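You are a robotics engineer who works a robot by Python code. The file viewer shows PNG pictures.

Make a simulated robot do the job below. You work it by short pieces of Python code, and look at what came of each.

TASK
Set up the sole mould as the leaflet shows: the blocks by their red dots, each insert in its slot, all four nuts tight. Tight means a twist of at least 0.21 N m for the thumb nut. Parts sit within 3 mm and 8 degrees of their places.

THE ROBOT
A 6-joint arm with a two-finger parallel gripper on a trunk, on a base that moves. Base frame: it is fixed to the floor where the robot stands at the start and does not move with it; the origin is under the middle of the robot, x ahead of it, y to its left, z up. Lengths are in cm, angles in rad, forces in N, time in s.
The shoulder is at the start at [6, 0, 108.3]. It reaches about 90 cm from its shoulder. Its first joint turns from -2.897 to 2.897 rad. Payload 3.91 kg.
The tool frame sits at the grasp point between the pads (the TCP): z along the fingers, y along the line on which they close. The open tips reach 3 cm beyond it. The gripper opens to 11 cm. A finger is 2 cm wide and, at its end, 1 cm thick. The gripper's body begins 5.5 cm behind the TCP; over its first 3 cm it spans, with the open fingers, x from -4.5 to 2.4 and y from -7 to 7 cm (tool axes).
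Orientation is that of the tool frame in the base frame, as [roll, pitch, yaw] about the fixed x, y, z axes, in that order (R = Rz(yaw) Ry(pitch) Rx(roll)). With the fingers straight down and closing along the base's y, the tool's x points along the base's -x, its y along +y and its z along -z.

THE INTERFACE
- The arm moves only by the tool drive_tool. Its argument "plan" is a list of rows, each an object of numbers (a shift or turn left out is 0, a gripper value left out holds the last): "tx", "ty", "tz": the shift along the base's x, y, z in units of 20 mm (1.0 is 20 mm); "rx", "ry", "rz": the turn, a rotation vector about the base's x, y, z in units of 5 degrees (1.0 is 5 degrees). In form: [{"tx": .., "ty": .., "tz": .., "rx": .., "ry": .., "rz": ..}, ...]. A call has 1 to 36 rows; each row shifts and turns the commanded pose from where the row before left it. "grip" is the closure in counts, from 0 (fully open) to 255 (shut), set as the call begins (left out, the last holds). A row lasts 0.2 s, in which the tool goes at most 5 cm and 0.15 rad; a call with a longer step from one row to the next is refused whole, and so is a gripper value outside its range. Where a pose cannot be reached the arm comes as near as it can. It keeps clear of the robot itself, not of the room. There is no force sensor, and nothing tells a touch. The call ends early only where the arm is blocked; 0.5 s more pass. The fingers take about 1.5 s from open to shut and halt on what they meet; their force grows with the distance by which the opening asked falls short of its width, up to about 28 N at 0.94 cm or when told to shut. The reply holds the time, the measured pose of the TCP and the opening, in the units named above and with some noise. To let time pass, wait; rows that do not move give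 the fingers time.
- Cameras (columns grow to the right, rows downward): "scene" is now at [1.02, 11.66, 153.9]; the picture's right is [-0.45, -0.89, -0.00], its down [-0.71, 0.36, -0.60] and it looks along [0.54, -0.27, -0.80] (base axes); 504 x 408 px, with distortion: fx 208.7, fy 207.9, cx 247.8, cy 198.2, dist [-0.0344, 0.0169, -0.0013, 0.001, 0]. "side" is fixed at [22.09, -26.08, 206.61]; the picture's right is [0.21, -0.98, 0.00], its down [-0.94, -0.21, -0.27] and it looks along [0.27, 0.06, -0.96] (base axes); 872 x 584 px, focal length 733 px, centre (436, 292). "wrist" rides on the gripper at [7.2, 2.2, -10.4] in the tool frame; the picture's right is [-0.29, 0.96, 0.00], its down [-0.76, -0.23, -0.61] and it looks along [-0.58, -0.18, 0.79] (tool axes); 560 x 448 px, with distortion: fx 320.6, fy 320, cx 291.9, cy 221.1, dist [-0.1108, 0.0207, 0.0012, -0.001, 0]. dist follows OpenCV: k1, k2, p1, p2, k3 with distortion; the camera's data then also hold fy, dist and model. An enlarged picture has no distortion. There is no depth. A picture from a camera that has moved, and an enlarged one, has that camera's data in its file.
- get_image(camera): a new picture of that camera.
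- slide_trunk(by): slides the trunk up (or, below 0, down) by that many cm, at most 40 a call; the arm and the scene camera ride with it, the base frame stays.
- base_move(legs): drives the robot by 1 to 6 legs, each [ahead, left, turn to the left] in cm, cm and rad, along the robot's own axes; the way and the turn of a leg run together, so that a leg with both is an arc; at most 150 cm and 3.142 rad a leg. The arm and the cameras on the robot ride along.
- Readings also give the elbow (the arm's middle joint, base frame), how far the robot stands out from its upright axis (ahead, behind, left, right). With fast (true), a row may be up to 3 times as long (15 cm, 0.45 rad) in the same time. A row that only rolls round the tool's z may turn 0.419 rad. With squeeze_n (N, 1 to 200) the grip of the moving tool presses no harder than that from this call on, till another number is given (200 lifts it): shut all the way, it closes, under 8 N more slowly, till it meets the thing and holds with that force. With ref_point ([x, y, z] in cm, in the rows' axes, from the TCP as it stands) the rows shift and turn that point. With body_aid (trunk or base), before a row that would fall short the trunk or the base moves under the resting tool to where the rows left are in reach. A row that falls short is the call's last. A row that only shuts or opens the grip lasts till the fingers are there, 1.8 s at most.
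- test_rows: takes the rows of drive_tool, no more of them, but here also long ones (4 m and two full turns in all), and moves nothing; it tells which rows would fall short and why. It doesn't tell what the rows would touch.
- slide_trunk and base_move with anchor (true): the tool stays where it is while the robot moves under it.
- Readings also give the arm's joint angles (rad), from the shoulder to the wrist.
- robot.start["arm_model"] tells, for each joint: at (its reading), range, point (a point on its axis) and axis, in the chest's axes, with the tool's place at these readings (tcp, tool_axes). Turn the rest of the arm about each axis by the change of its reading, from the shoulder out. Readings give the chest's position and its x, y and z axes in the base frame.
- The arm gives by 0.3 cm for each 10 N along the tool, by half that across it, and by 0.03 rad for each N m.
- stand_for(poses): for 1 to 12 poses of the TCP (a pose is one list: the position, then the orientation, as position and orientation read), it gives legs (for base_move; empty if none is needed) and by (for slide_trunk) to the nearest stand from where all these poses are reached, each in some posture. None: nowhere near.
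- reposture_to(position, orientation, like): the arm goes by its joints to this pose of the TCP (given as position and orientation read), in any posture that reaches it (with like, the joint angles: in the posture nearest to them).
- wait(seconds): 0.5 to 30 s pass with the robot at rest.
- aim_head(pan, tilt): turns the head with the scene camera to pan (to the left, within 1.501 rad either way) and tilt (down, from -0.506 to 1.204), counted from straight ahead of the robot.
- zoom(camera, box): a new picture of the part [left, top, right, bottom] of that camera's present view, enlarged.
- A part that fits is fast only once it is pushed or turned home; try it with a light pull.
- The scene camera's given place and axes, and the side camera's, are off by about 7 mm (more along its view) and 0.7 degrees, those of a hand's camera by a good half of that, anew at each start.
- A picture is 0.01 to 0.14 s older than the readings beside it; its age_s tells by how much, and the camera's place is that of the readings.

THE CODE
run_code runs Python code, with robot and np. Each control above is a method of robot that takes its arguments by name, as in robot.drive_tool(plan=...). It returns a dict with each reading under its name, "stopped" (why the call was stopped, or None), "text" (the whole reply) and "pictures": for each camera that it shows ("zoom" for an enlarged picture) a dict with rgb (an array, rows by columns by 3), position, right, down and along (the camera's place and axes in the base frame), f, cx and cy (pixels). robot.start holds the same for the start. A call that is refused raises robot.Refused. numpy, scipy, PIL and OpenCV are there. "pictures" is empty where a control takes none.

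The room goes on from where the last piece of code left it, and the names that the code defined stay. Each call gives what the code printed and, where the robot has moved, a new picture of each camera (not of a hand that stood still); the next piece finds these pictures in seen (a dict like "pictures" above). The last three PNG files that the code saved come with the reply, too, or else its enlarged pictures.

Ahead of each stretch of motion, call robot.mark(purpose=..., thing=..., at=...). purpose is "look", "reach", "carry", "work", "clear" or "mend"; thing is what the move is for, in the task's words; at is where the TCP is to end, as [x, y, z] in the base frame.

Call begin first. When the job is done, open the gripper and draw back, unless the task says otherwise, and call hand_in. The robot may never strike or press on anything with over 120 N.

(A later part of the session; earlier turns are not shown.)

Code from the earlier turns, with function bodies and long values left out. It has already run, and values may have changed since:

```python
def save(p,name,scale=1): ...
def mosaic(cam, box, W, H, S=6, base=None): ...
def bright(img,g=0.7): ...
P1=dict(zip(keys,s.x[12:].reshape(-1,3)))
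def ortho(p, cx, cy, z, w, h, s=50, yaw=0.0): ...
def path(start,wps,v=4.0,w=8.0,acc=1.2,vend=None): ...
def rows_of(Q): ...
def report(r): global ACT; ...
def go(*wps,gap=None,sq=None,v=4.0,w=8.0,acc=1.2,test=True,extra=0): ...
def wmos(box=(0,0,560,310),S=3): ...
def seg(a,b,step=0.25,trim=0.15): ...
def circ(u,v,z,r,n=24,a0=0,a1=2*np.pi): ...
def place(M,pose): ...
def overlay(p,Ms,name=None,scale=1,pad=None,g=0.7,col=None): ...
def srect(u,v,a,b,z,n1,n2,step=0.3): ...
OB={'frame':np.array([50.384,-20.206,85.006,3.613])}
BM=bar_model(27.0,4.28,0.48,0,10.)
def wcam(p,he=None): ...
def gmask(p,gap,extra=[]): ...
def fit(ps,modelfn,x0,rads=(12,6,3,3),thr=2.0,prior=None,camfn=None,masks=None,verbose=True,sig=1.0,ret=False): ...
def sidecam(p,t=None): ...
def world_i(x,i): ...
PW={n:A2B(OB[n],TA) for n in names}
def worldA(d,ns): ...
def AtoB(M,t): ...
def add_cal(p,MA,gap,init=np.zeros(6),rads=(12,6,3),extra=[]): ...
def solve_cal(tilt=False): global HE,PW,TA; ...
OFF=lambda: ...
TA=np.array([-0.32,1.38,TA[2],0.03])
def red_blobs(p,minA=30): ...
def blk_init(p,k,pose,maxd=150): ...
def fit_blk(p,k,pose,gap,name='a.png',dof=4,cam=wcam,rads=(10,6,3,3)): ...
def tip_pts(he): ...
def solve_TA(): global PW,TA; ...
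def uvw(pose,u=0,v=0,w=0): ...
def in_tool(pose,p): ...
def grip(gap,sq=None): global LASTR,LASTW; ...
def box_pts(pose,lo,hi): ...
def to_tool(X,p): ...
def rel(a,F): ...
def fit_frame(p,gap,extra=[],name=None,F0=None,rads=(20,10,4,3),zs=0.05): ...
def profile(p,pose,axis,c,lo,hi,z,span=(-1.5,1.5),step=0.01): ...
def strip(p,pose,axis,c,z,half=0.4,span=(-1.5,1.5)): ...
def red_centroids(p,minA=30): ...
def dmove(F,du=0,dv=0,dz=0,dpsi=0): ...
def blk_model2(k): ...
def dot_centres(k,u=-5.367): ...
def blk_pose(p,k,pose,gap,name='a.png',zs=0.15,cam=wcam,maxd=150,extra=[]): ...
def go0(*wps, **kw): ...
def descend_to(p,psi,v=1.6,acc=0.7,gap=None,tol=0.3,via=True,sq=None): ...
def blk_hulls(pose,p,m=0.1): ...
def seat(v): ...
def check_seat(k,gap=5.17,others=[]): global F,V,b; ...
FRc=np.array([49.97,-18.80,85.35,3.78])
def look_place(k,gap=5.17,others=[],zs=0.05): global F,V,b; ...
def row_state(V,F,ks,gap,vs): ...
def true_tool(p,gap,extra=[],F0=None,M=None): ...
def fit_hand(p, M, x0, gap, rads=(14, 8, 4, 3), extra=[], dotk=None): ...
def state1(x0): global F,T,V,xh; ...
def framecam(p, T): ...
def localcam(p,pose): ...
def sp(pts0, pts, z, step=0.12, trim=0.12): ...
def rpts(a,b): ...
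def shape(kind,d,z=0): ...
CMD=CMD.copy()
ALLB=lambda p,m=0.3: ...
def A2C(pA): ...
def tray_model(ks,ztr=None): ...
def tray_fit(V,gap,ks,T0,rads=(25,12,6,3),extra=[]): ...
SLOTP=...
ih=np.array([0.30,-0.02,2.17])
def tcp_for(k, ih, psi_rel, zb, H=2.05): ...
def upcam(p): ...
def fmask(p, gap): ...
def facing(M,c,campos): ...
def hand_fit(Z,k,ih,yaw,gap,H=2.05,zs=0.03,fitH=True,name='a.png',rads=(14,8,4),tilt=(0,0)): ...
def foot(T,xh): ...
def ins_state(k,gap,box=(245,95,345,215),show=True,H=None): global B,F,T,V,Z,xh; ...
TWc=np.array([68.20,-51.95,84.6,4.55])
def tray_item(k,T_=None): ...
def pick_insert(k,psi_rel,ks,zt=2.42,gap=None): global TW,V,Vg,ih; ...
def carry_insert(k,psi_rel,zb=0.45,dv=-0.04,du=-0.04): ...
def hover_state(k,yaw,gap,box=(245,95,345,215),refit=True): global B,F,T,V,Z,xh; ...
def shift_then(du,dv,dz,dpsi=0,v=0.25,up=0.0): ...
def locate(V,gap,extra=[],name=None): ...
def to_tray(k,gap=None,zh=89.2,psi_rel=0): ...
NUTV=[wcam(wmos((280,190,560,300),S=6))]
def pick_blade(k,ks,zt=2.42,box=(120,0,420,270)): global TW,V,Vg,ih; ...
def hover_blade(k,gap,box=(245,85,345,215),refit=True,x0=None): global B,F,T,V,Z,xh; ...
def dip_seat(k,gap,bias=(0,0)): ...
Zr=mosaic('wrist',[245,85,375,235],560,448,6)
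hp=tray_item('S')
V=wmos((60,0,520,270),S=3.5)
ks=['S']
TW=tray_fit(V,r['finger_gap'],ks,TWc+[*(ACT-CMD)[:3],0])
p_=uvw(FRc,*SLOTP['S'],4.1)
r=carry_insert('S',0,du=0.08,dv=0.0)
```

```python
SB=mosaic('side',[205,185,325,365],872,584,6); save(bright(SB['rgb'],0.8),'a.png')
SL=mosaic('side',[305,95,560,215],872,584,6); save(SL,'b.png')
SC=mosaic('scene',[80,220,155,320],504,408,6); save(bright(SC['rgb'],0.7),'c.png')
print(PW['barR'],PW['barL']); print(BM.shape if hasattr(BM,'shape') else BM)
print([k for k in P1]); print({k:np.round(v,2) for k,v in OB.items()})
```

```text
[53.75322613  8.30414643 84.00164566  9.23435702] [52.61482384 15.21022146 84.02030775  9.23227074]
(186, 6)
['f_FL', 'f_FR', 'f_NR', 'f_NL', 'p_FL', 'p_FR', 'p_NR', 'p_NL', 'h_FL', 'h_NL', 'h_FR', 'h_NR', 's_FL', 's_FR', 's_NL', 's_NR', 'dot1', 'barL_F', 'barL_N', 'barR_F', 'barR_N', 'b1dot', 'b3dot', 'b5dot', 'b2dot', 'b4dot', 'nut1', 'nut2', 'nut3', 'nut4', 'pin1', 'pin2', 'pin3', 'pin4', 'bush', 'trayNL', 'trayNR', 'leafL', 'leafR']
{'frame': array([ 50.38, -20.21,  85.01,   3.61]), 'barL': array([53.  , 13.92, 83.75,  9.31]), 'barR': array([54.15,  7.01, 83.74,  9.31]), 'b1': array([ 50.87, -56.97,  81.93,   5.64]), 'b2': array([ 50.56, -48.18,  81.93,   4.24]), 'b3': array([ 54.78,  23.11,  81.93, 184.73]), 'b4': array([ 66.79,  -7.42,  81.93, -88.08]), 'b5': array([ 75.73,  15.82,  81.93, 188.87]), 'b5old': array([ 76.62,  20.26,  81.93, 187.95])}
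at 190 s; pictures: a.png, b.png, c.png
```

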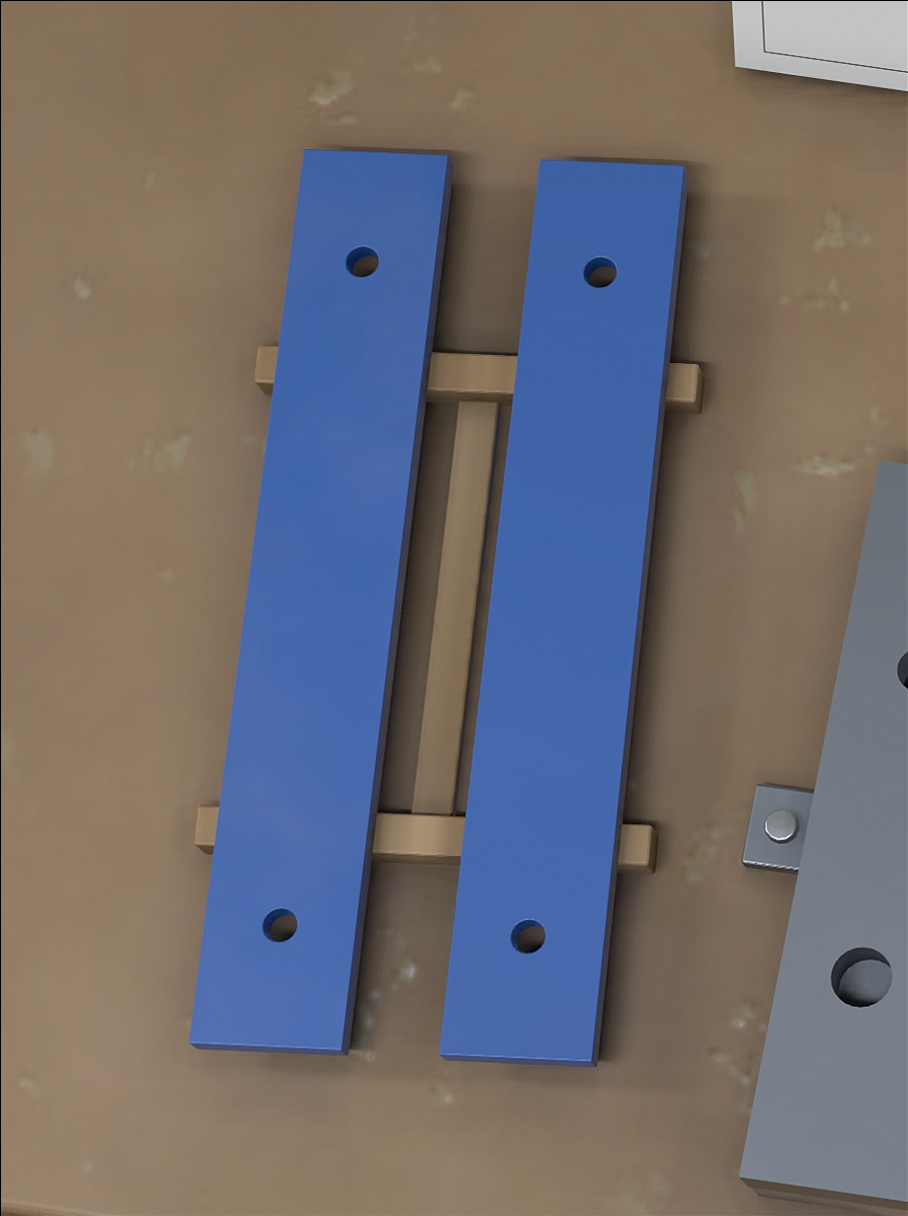

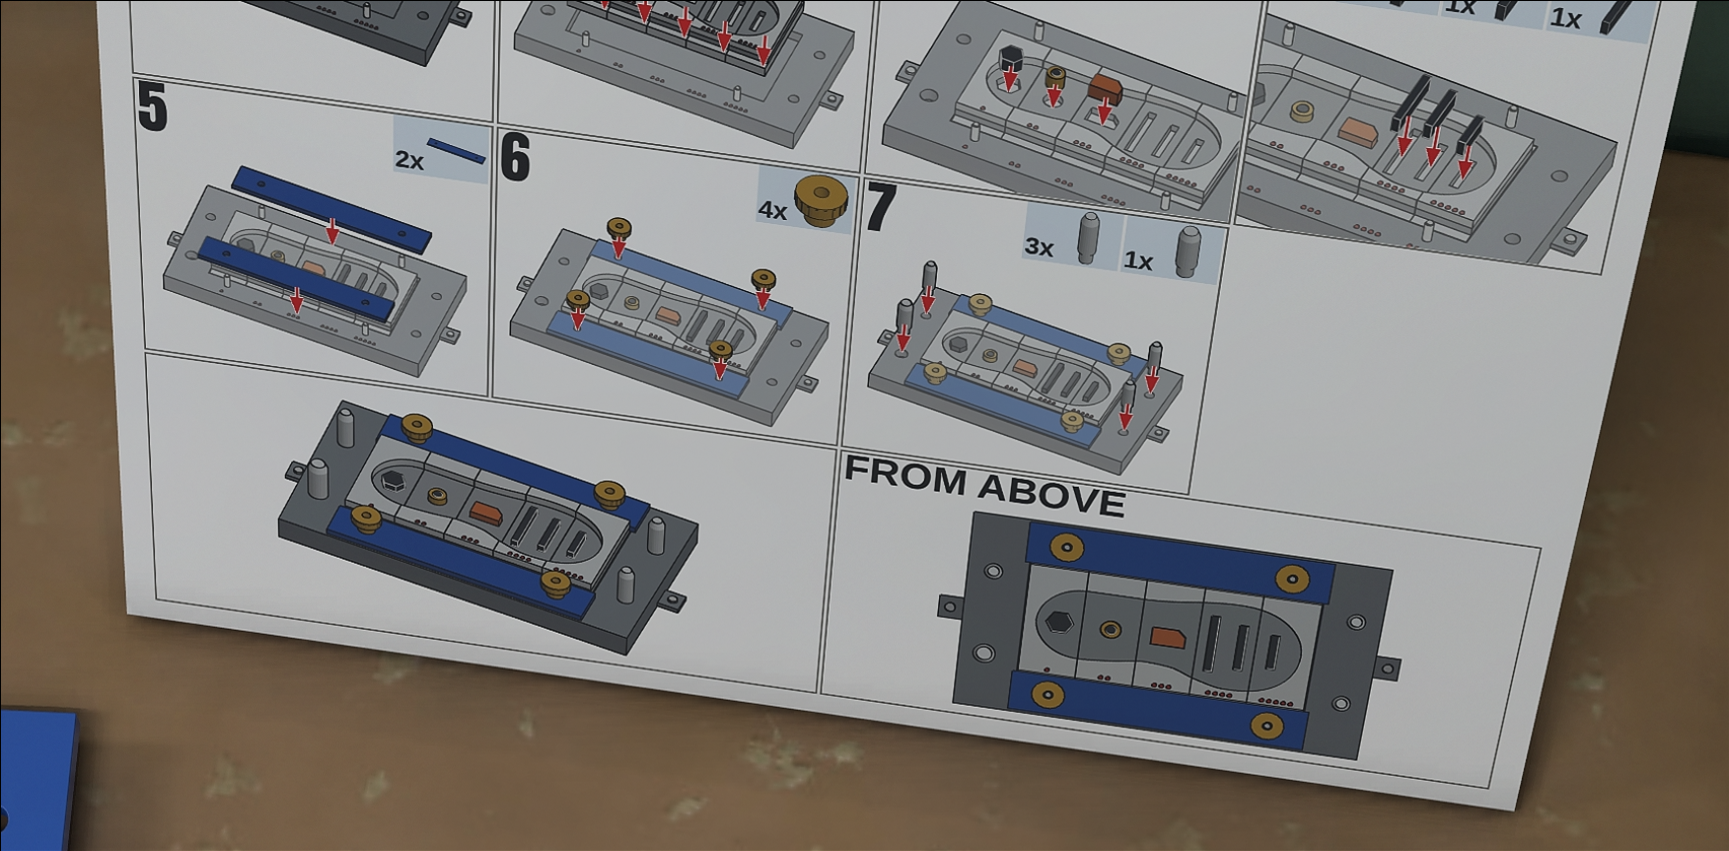

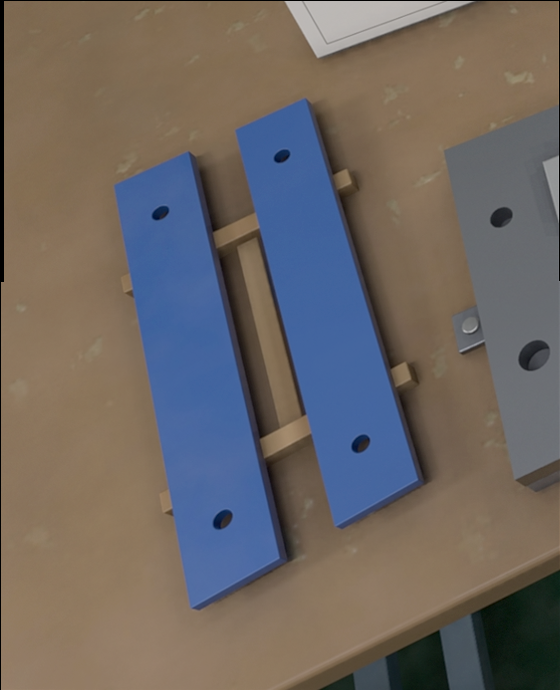

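```python
robot.mark(purpose="clear", thing="short blade", at=[CMD[0],CMD[1],92.0])
grip(1.6)
Zr=mosaic('wrist',[245,65,445,245],560,448,6); save(bright(Zr['rgb'],0.6),'b.png')
bR=PW['barR'].copy()
robot.mark(purpose="reach", thing="blue bar", at=[bR[0],bR[1],86.7])
r=go((CMD[0],CMD[1],CMD[2]+2.0),(CMD[0]+0.3,CMD[1]+3,94.5),(bR[0]-0.4,bR[1]-5,96.8,9.2),(bR[0],bR[1],96.0),v=4,acc=1.1)
V=wmos((60,0,560,300),S=3.2)
def barM(L=27.0,W=4.28,rh=0.48):
    return np.vstack([srect(0,0,L,W,0,60,12,0.3),circ(10,0,0,rh,20),circ(-10,0,0,rh,20)])
overlay(wcam(V),[place(BM,PW['barR']),place(BM,PW['barL'])],'a.png',0.9)
```

```text
t 190.7 stop None gap 1.56 q [-0.131, 0.574, 0.0, 2.035, -0.002, 0.525, 0.124]
 cmd [ 50.61 -28.23  89.66   3.68   0.     0.  ] 
 act-cmd [ 0.077  0.044 -0.12   0.018  0.185 -0.014]  read-cmd [ 0.16 -0.14 -0.16  0.14  0.4  -0.09]
t 194.0 stop None gap 1.56 q [-0.831, 0.867, 0.0, 1.166, -0.003, 1.103, 0.728]
 cmd [53.75  8.3  96.    9.2   0.    0.  ] 
 act-cmd [ 0.17  -0.184 -0.103  0.076  0.15   0.052]  read-cmd [ 0.31  0.01 -0.32  0.    0.11  0.03]
at 194 s; pictures: scene, wrist, side, b.png, a.png
```

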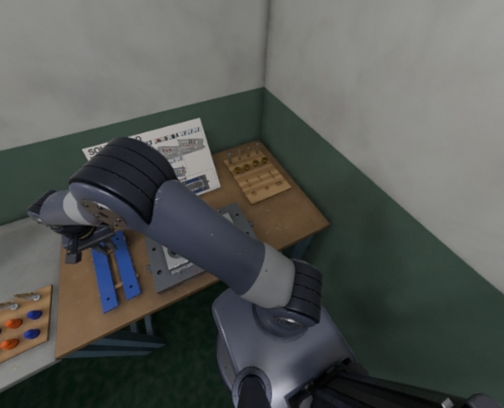

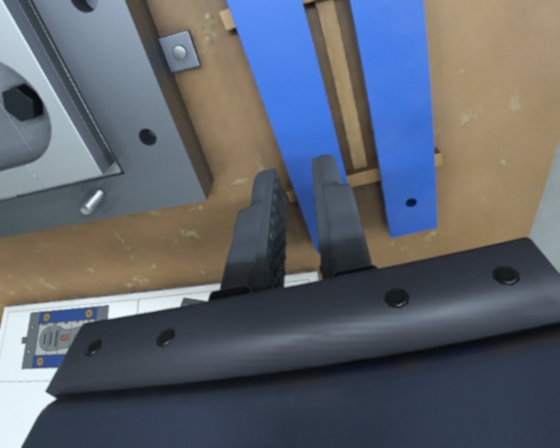

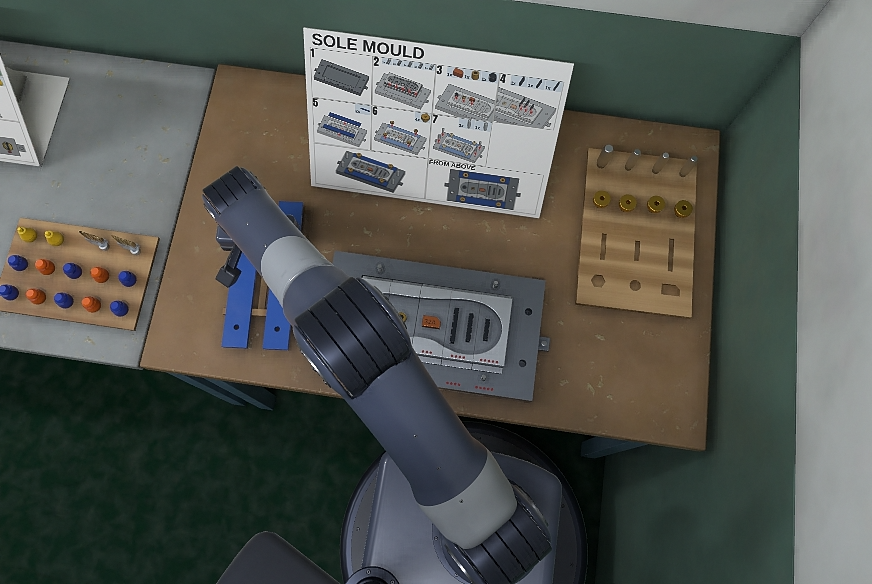

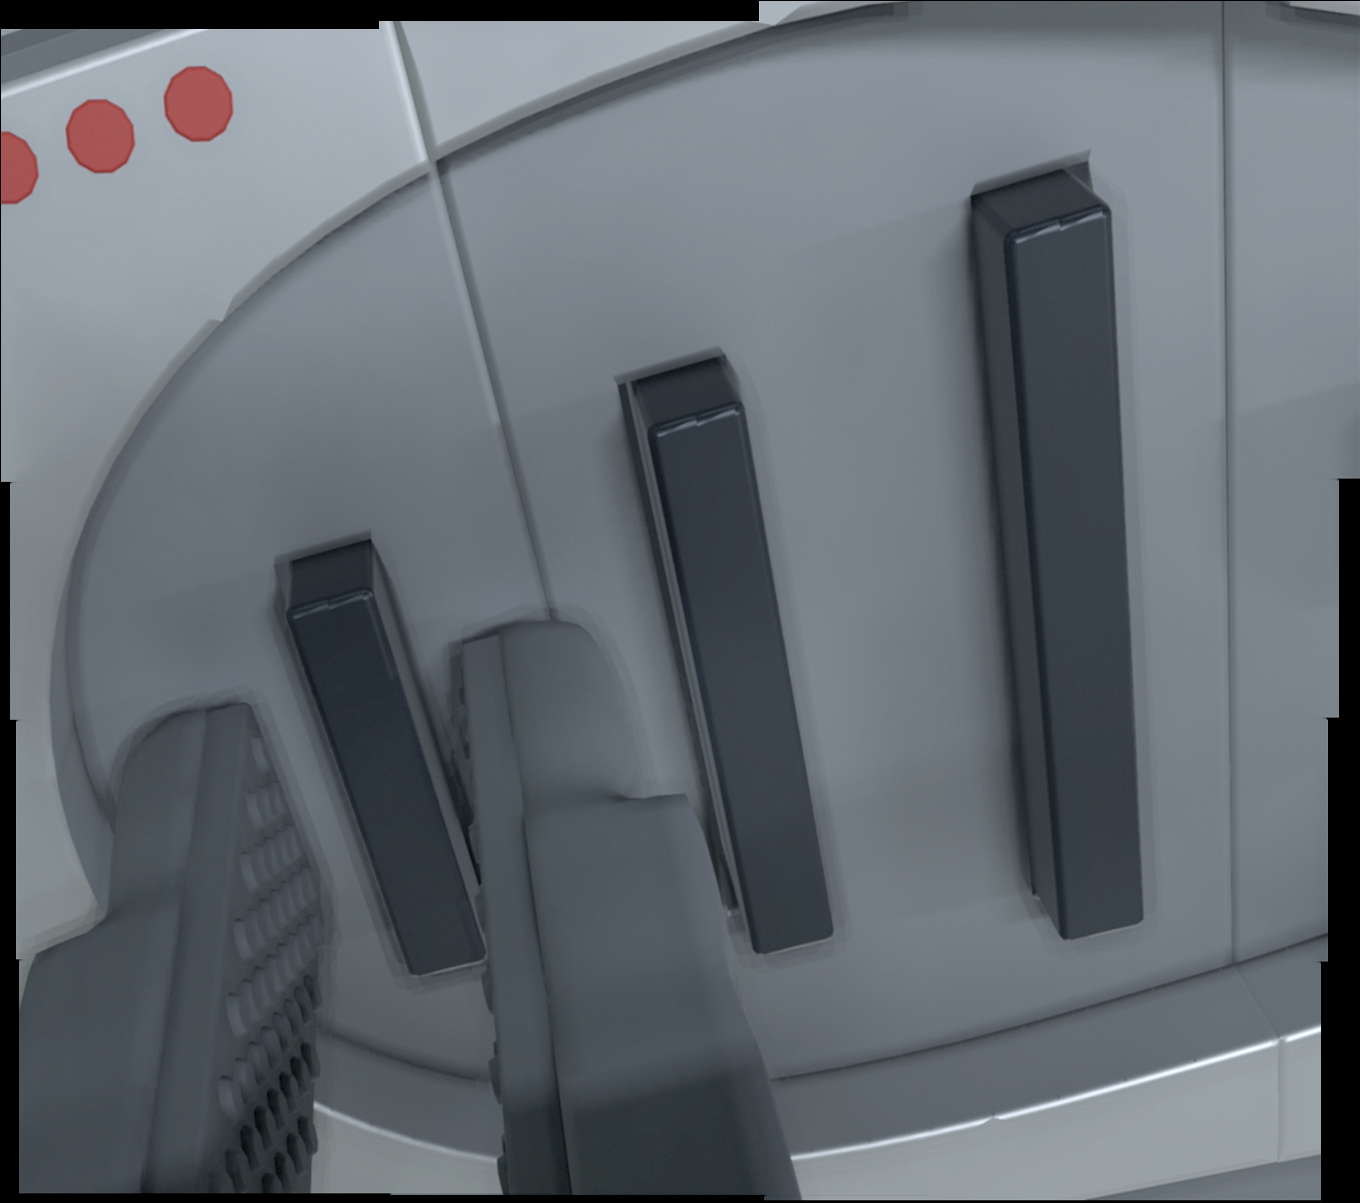

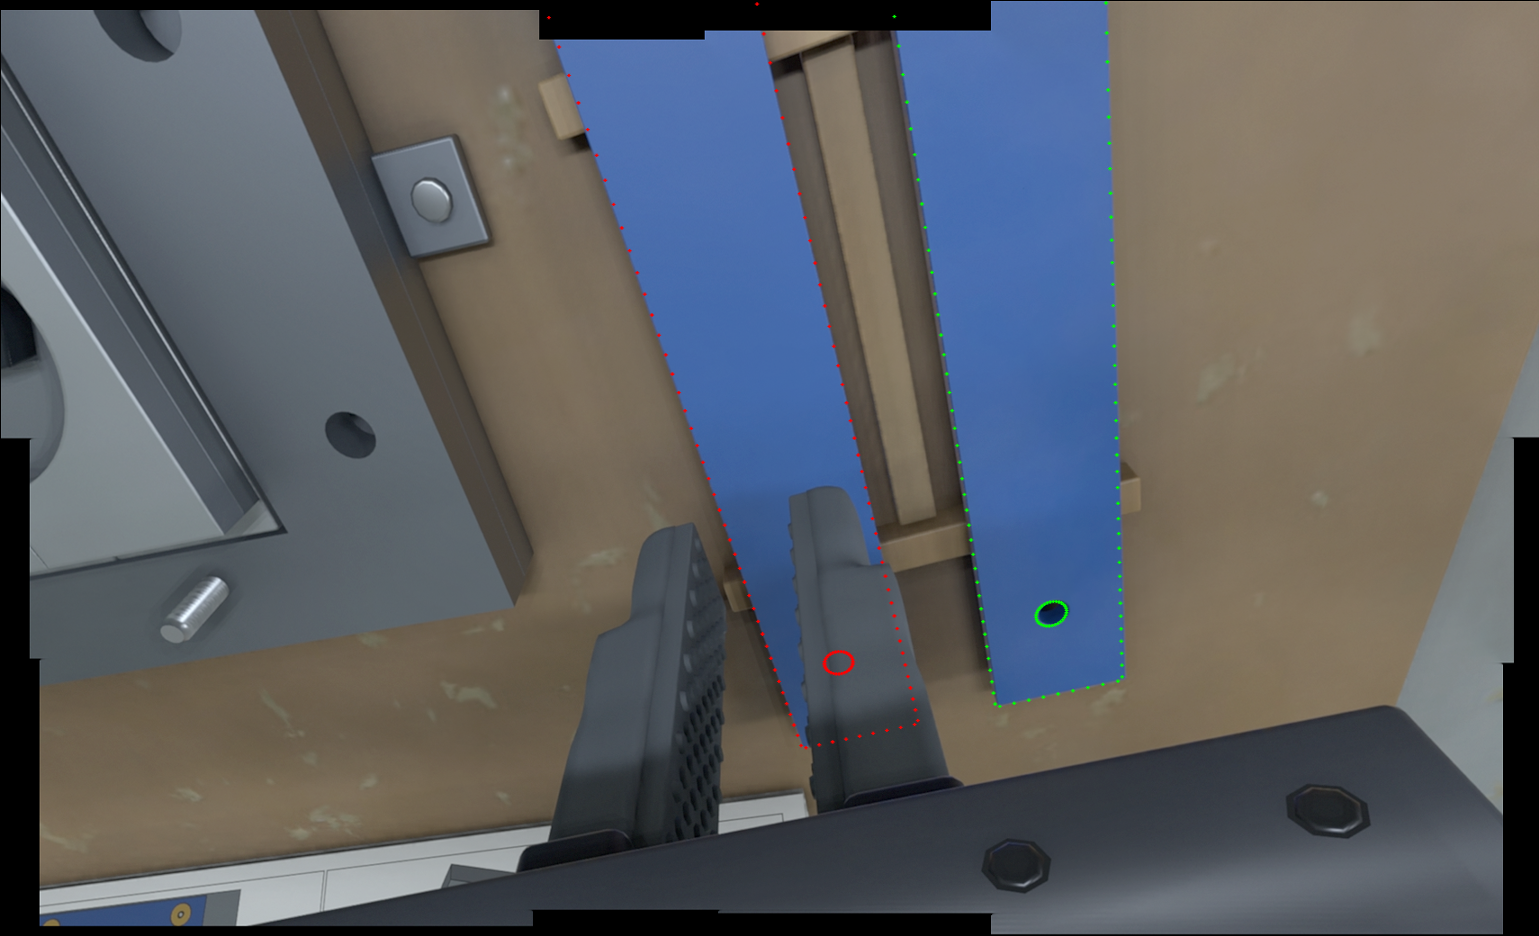

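```python
sc=sidecam(SB); sc.pop('_f',None)
B0=barM()
xa={}
for k in('barR','barL'):
    xa[k]=fit(sc,lambda x:place(barM(x[3],x[4],x[5]),[x[0],x[1],83.74,x[2]]),[*OB[k][:2],OB[k][3],27,4.28,0.48],rads=(20,10,4,3))
RLrel=rel([*xa['barL'][:2],0,xa['barL'][2]],[*xa['barR'][:2],0,xa['barR'][2]]); print('L in R',RLrel)
im=ortho(sc,xa['barR'][0]-0.56,xa['barR'][1]+3.45,83.74-0.6,18,30,s=40,yaw=np.radians(xa['barR'][2])); save(bright(im,0.8),'b.png')
wc=wcam(V); mk=gmask(V,1.56)
def pairM(x): return place(np.vstack([B0,place(B0,RLrel)]),x)
bRw=fit(wc,pairM,PW['barR'],rads=(10,5,3),masks=[mk])
overlay(wc,[pairM(bRw)],'a.png',0.9)
print(in_tool(bRw,V))
im=ortho(wc,*uvw(bRw,0,3.5)[:2],bRw[2]-0.6,18,30,s=40,yaw=np.radians(bRw[3])); save(bright(im,0.8),'c.png')
```

```text
  fit [54.018  7.168  9.166 27.045  3.271  0.943] n [277] med 0.14
  fit [52.918 13.883  9.281 27.043  3.8    0.73 ] n [197] med 0.08
L in R [-0.01604465  6.80422969  0.          0.11480361]
  fit [53.26   8.286 84.542  9.448] n [491] med 0.38
(array([ 0.657,  0.261, 11.353]), np.float64(0.172))
at 194 s; pictures: b.png, a.png, c.png
```

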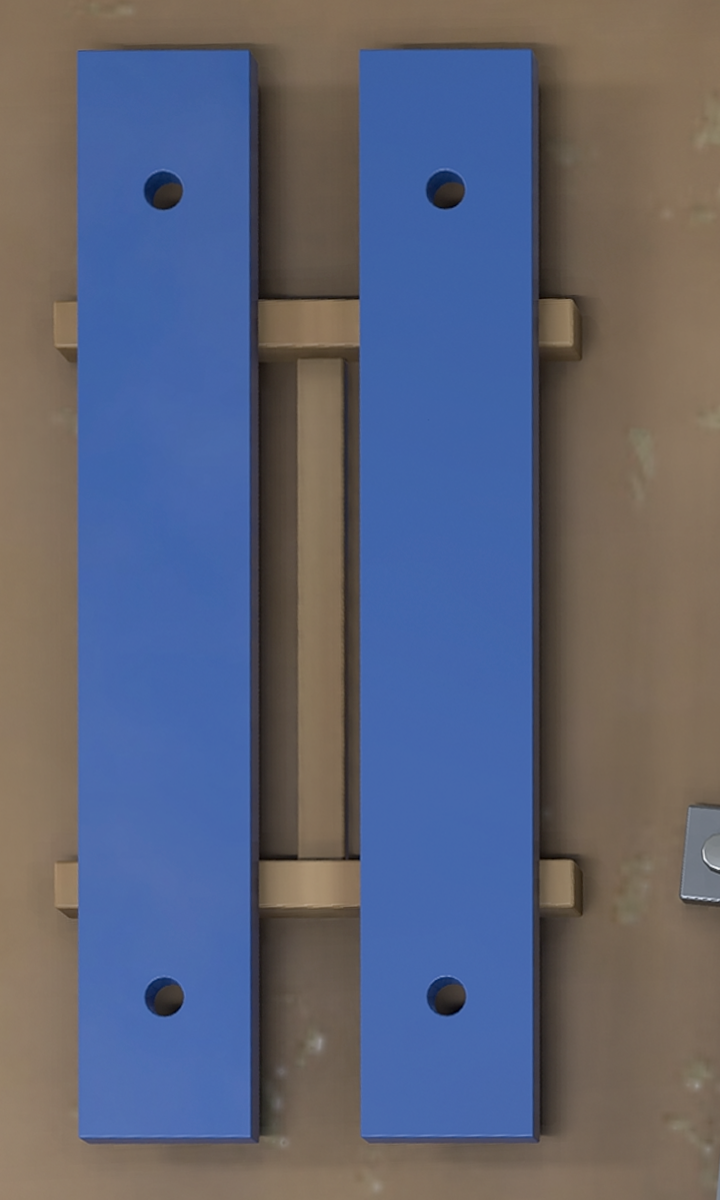

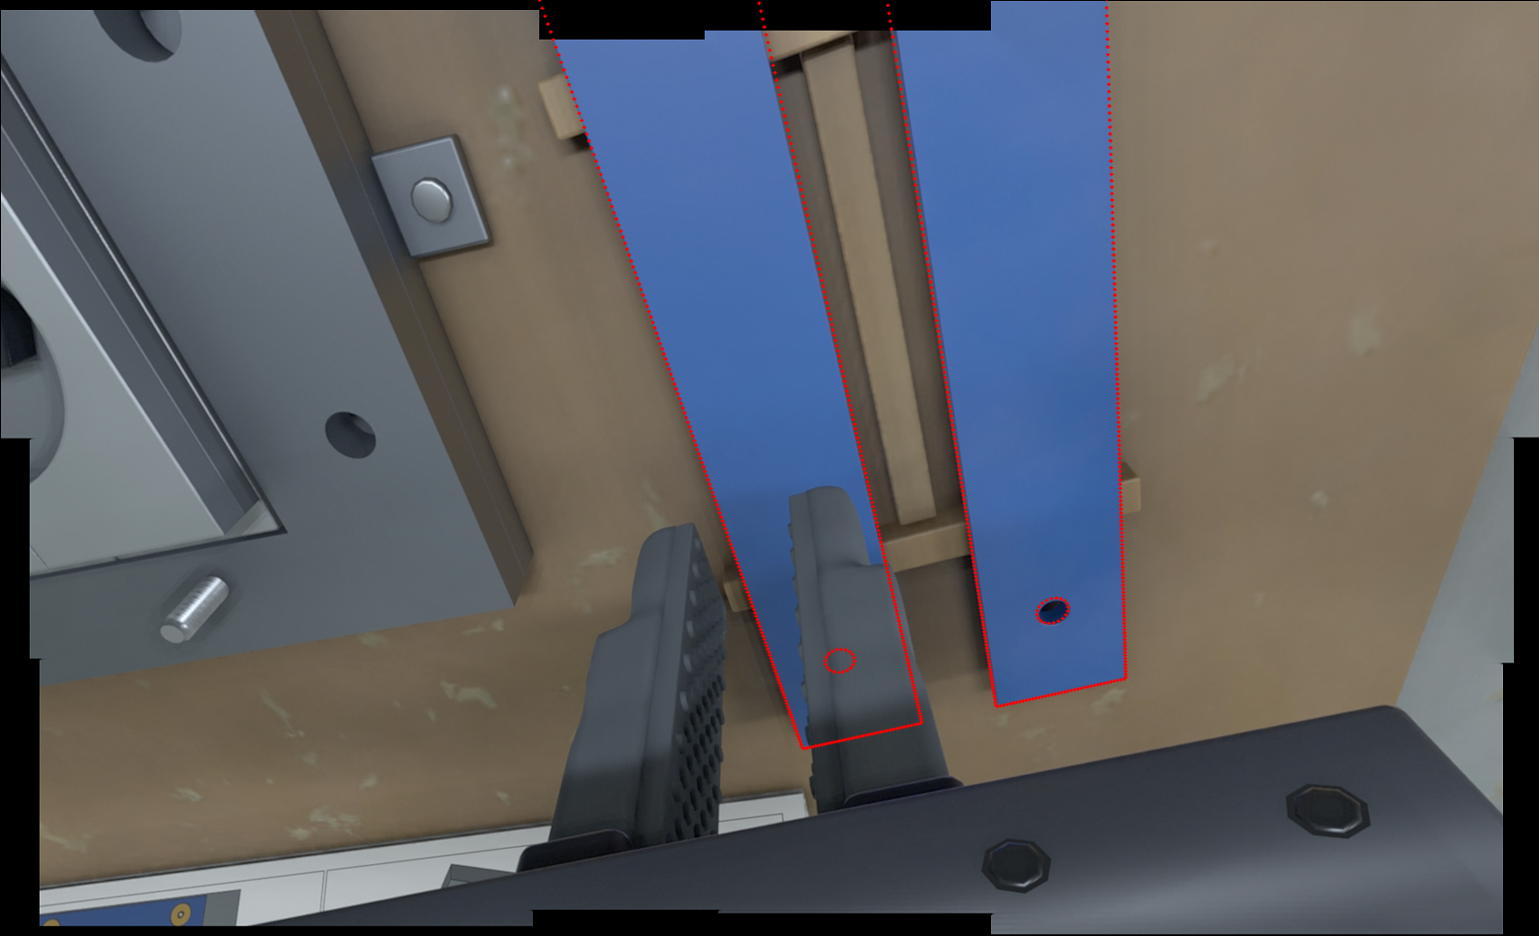

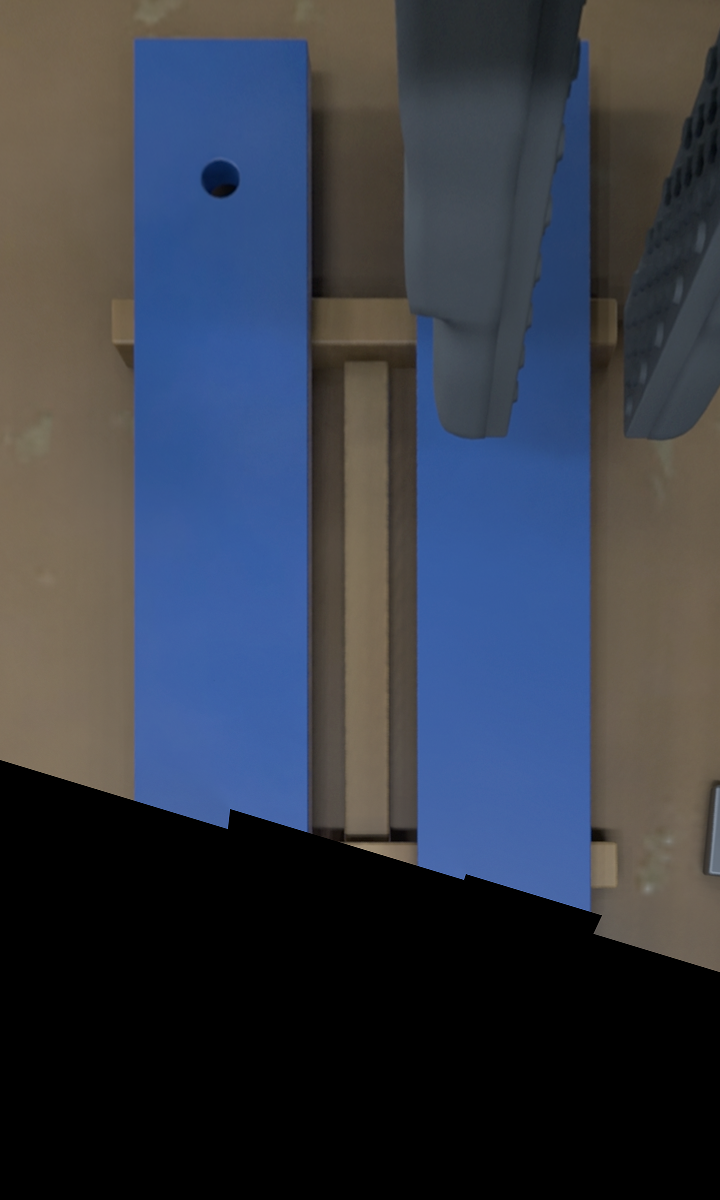

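```python
c0=np.array([xa['barR'][0]-0.56,xa['barR'][1]+3.45,83.74,9.2])
gR=uvw(c0,0.05,-2.15); gL=uvw(c0,0.05,4.9)
print(TA,gR,gL)
for k,g in(('barR',gR),('barL',gL)):
    xa[k]=fit(sc,lambda x:place(barM(x[3],x[4],x[5]),[x[0],x[1],84.0,x[2]]),[*g[:2],9.25,27,4.28,0.48],rads=(12,6,3,2))
RLrel=rel([*xa['barL'][:2],0,xa['barL'][2]],[*xa['barR'][:2],0,xa['barR'][2]]); print('L in R',RLrel)
def rackM(uc,vc,half,w,t,sep=7.0):
    M=[]
    for s in(-1,1):
        for e in(-1,1):
            for a,b in((-half,-5.8),(-1.2,1.2),(5.8,half)):
                m=seg((0,0,0),(0,1,0),0.12,0.1); m[:,1]=vc+a+(b-a)*m[:,1]; m[:,0]=uc+s*sep+e*w/2; m[:,2]=-t; M.append(m)
        for e in(-1,1):
            m=seg((0,0,0),(1,0,0),0.15,0.15); m[:,0]=uc+s*sep+(m[:,0]-0.5)*w; m[:,1]=vc+e*half; m[:,2]=-t; M.append(m)
    return np.vstack(M)
pR=[*xa['barR'][:2],84.0,xa['barR'][2]]
xr=fit(sc,lambda x:place(rackM(x[0],x[1],x[2],x[3],0.6,x[4]),pR),[0,3.5,6.5,1.2,7],rads=(8,4,3),thr=1.0)
overlay(sc,[place(B0,pR),place(place(B0,RLrel),pR),place(rackM(xr[0],xr[1],xr[2],xr[3],0.6,xr[4]),pR)],'b.png',1)
def pairM(x): return place(np.vstack([B0,place(B0,RLrel),rackM(xr[0],xr[1],xr[2],xr[3],0.6,xr[4])]),x)
bRw=fit(wc,pairM,PW['barR'],rads=(10,5,3),masks=[mk],thr=1.0)
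overlay(wc,[pairM(bRw)],'a.png',0.9)
print(in_tool(bRw,V))
```

```text
[-0.43345899  1.29667644  0.26641881 -0.07601183] [53.85109326  8.50383783 83.74      ] [52.72393088 15.4631485  83.74      ]
  fit [53.752  8.303  9.24  26.99   4.273  0.481] n [520] med 0.03
  fit [52.619 15.216  9.235 26.987  4.27   0.481] n [520] med 0.03
L in R [-0.00854931  7.00514452  0.         -0.00539173]
  fit [-0.073  3.433  6.476  1.162  6.994] n [104] med 0.32
  fit [53.616  8.281 84.161  9.496] n [549] med 0.07
(array([ 0.308,  0.198, 11.736]), np.float64(0.22))
at 194 s; pictures: b.png, a.png
```

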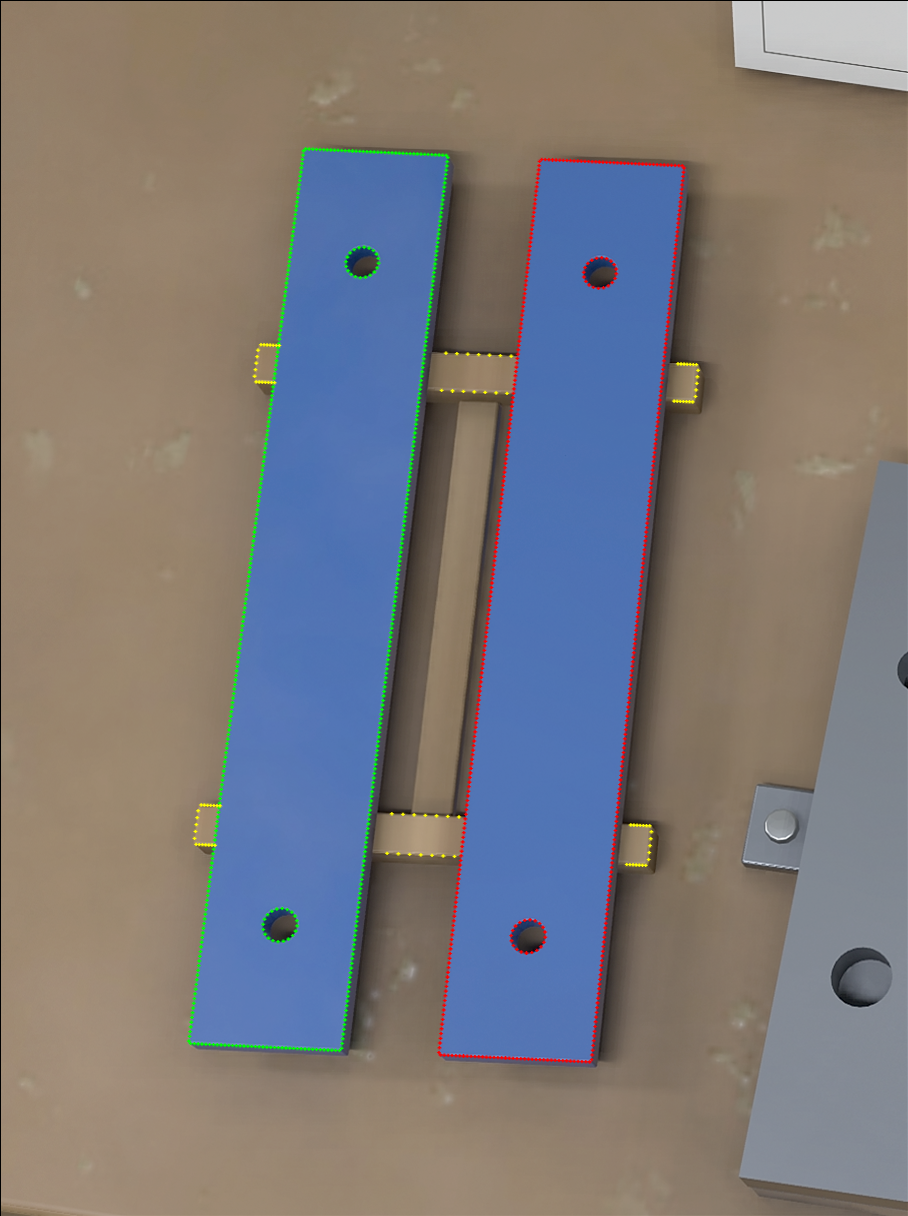

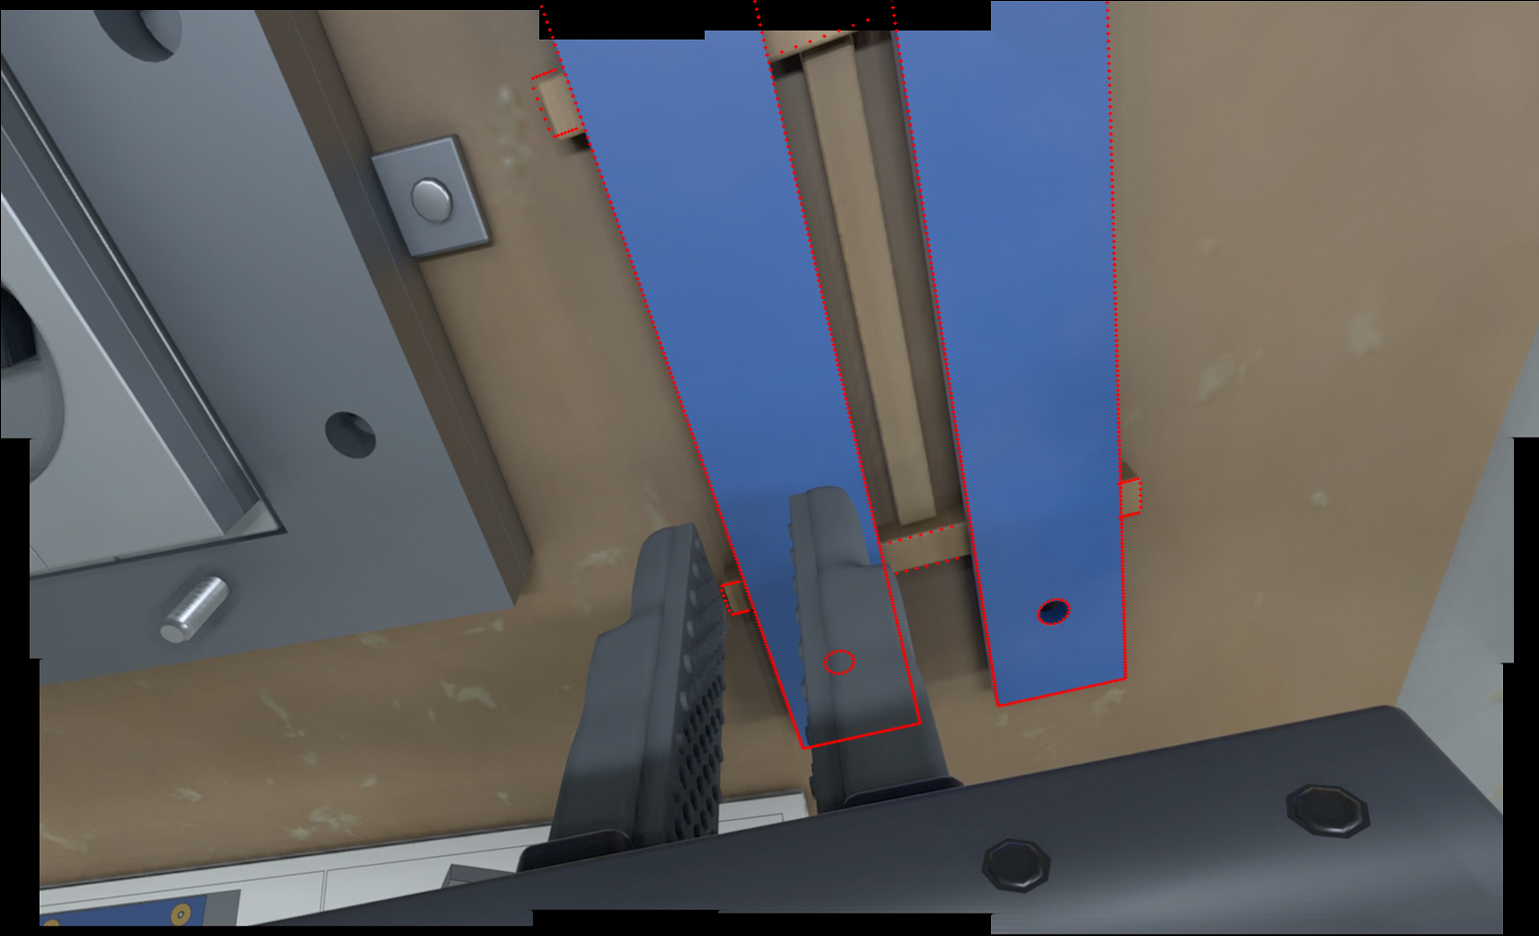

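```python
B0=barM(27,4.28,0.48); RLrel=np.array([0,7.0,0,0])
def both(x,i):
    M=np.vstack([B0,place(B0,RLrel),rackM(x[4],x[5],x[6],x[7],x[8],7.0)])
    return place(M,pR) if i==0 else place(M,x[:4])
xx=fit([sc,wc],both,[*bRw,0,3.5,6.47,1.16,0.8],rads=(6,4,3),masks=[None,mk],thr=1.0)
bRw=xx[:4]; TB=xx[8]; RK=rackM(*xx[4:9],7.0)
def pairM(x): return place(np.vstack([B0,place(B0,RLrel),RK]),x)
overlay(wc,[pairM(bRw)],'a.png',0.9)
print(in_tool(bRw,V))
# test the carry targets
for u in (8.11,-8.11):
    p=uvw(FRc,u,0,5.2); Q=path(CMD,[(*p,FRc[3]-90)]); print(u,p,robot.test_rows(plan=rows_of(Q))['text'][:200])
```

```text
fit [53.639  8.288 84.165  9.502  0.022  3.511  6.493  1.168  0.896] n [1144, 564] med 0.13
(array([ 0.283,  0.201, 11.731]), np.float64(0.226))
8.11 [ 58.06235703 -18.2653434   90.55      ] every row is in reach
-8.11 [ 41.87764297 -19.3346566   90.55      ] every row is in reach
at 194 s; pictures: scene, wrist, side, a.png
```

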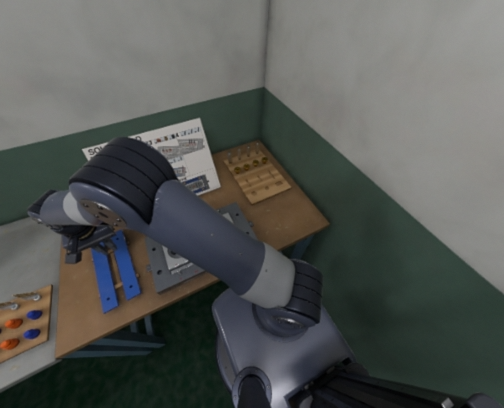

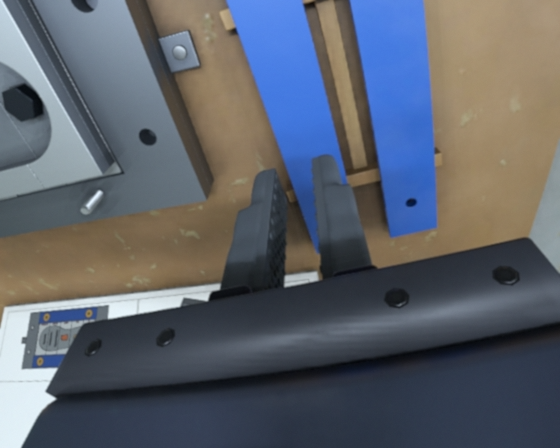

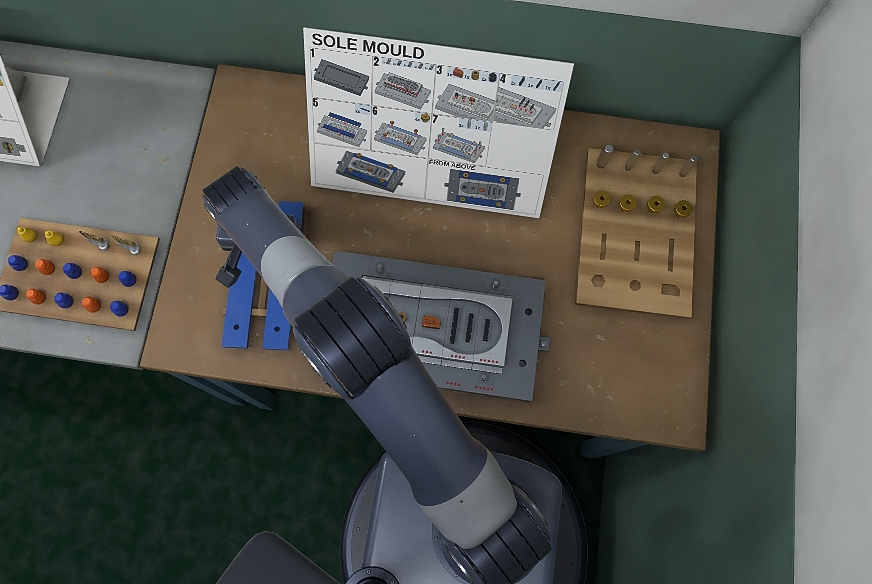

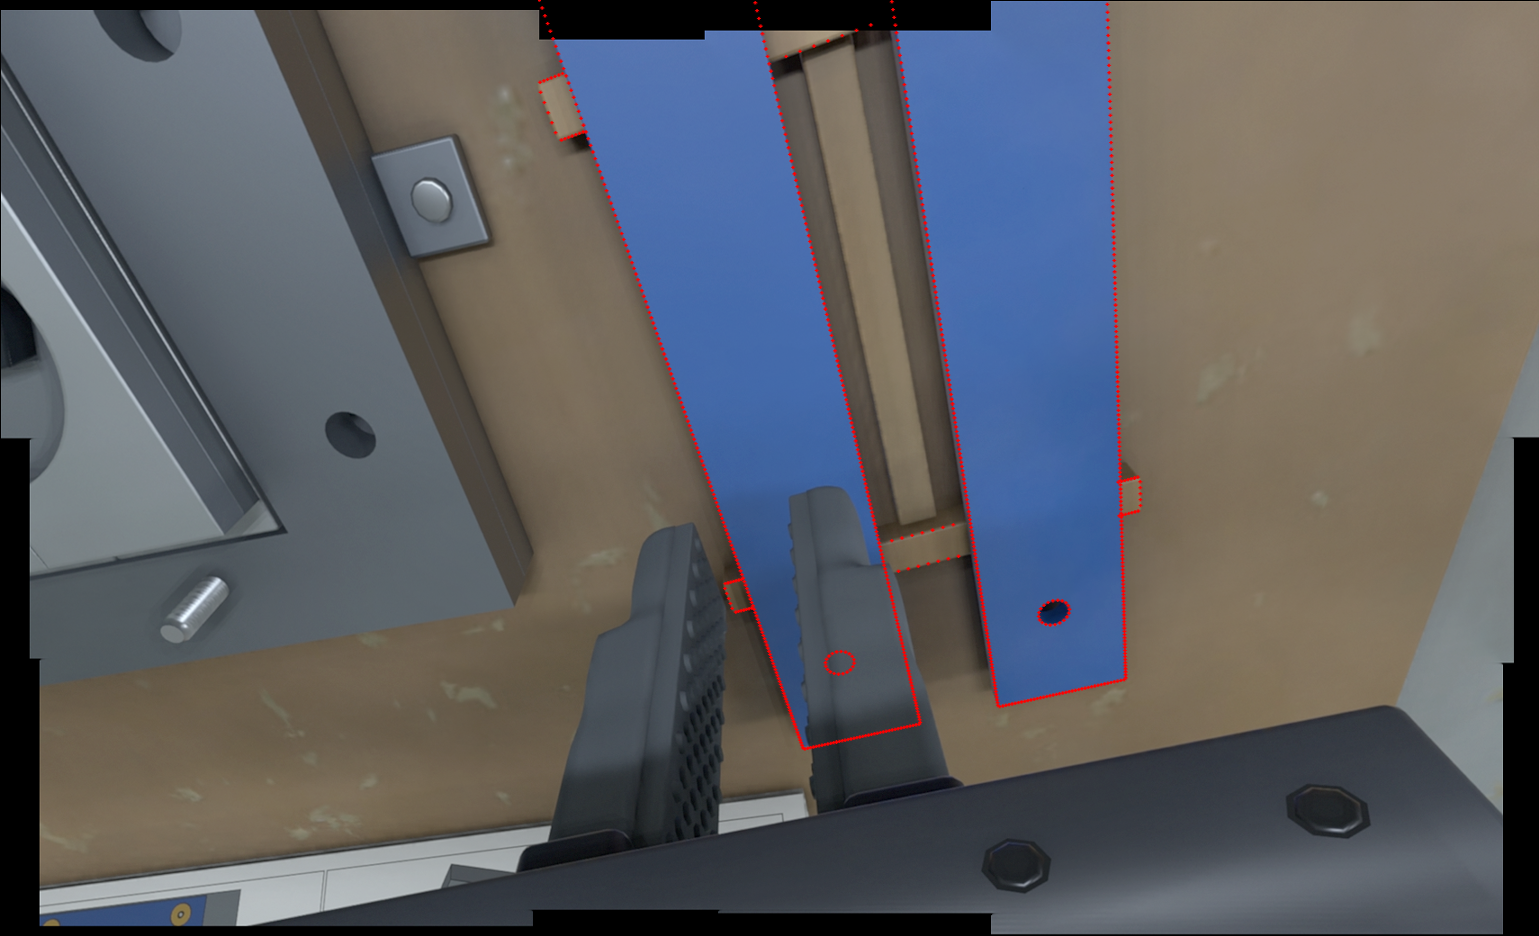

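```python
robot.mark(purpose="reach", thing="blue bar", at=[*bRw[:2].round(2).tolist(),86.7])
r=descend_to(uvw(bRw,0,0,2.5),bRw[3],v=1.8,acc=0.6,gap=5.6)
V=wmos((60,0,560,300),S=3.2); wc=wcam(V); mk=gmask(V,r['finger_gap'])
bRw=fit(wc,pairM,bRw,rads=(18,10,5,3),masks=[mk],thr=1.0)
overlay(wc,[pairM(bRw)],'a.png',0.9)
print(in_tool(bRw,V))
```

```text
t 196.0 stop None gap 5.58 q [-0.838, 1.023, 0.0, 1.197, -0.003, 0.918, 0.737]
 cmd [53.47  8.47 86.77  9.43  0.    0.  ] 
 act-cmd [ 0.081 -0.064 -0.098 -0.206  0.079 -0.012]  read-cmd [ 0.09 -0.27 -0.33 -0.22  0.11 -0.03]
  fit [53.728  8.414 84.216  9.443] n [339] med 0.29
(array([-0.172, -0.023,  2.455]), np.float64(0.223))
at 196 s; pictures: scene, wrist, side, a.png
```

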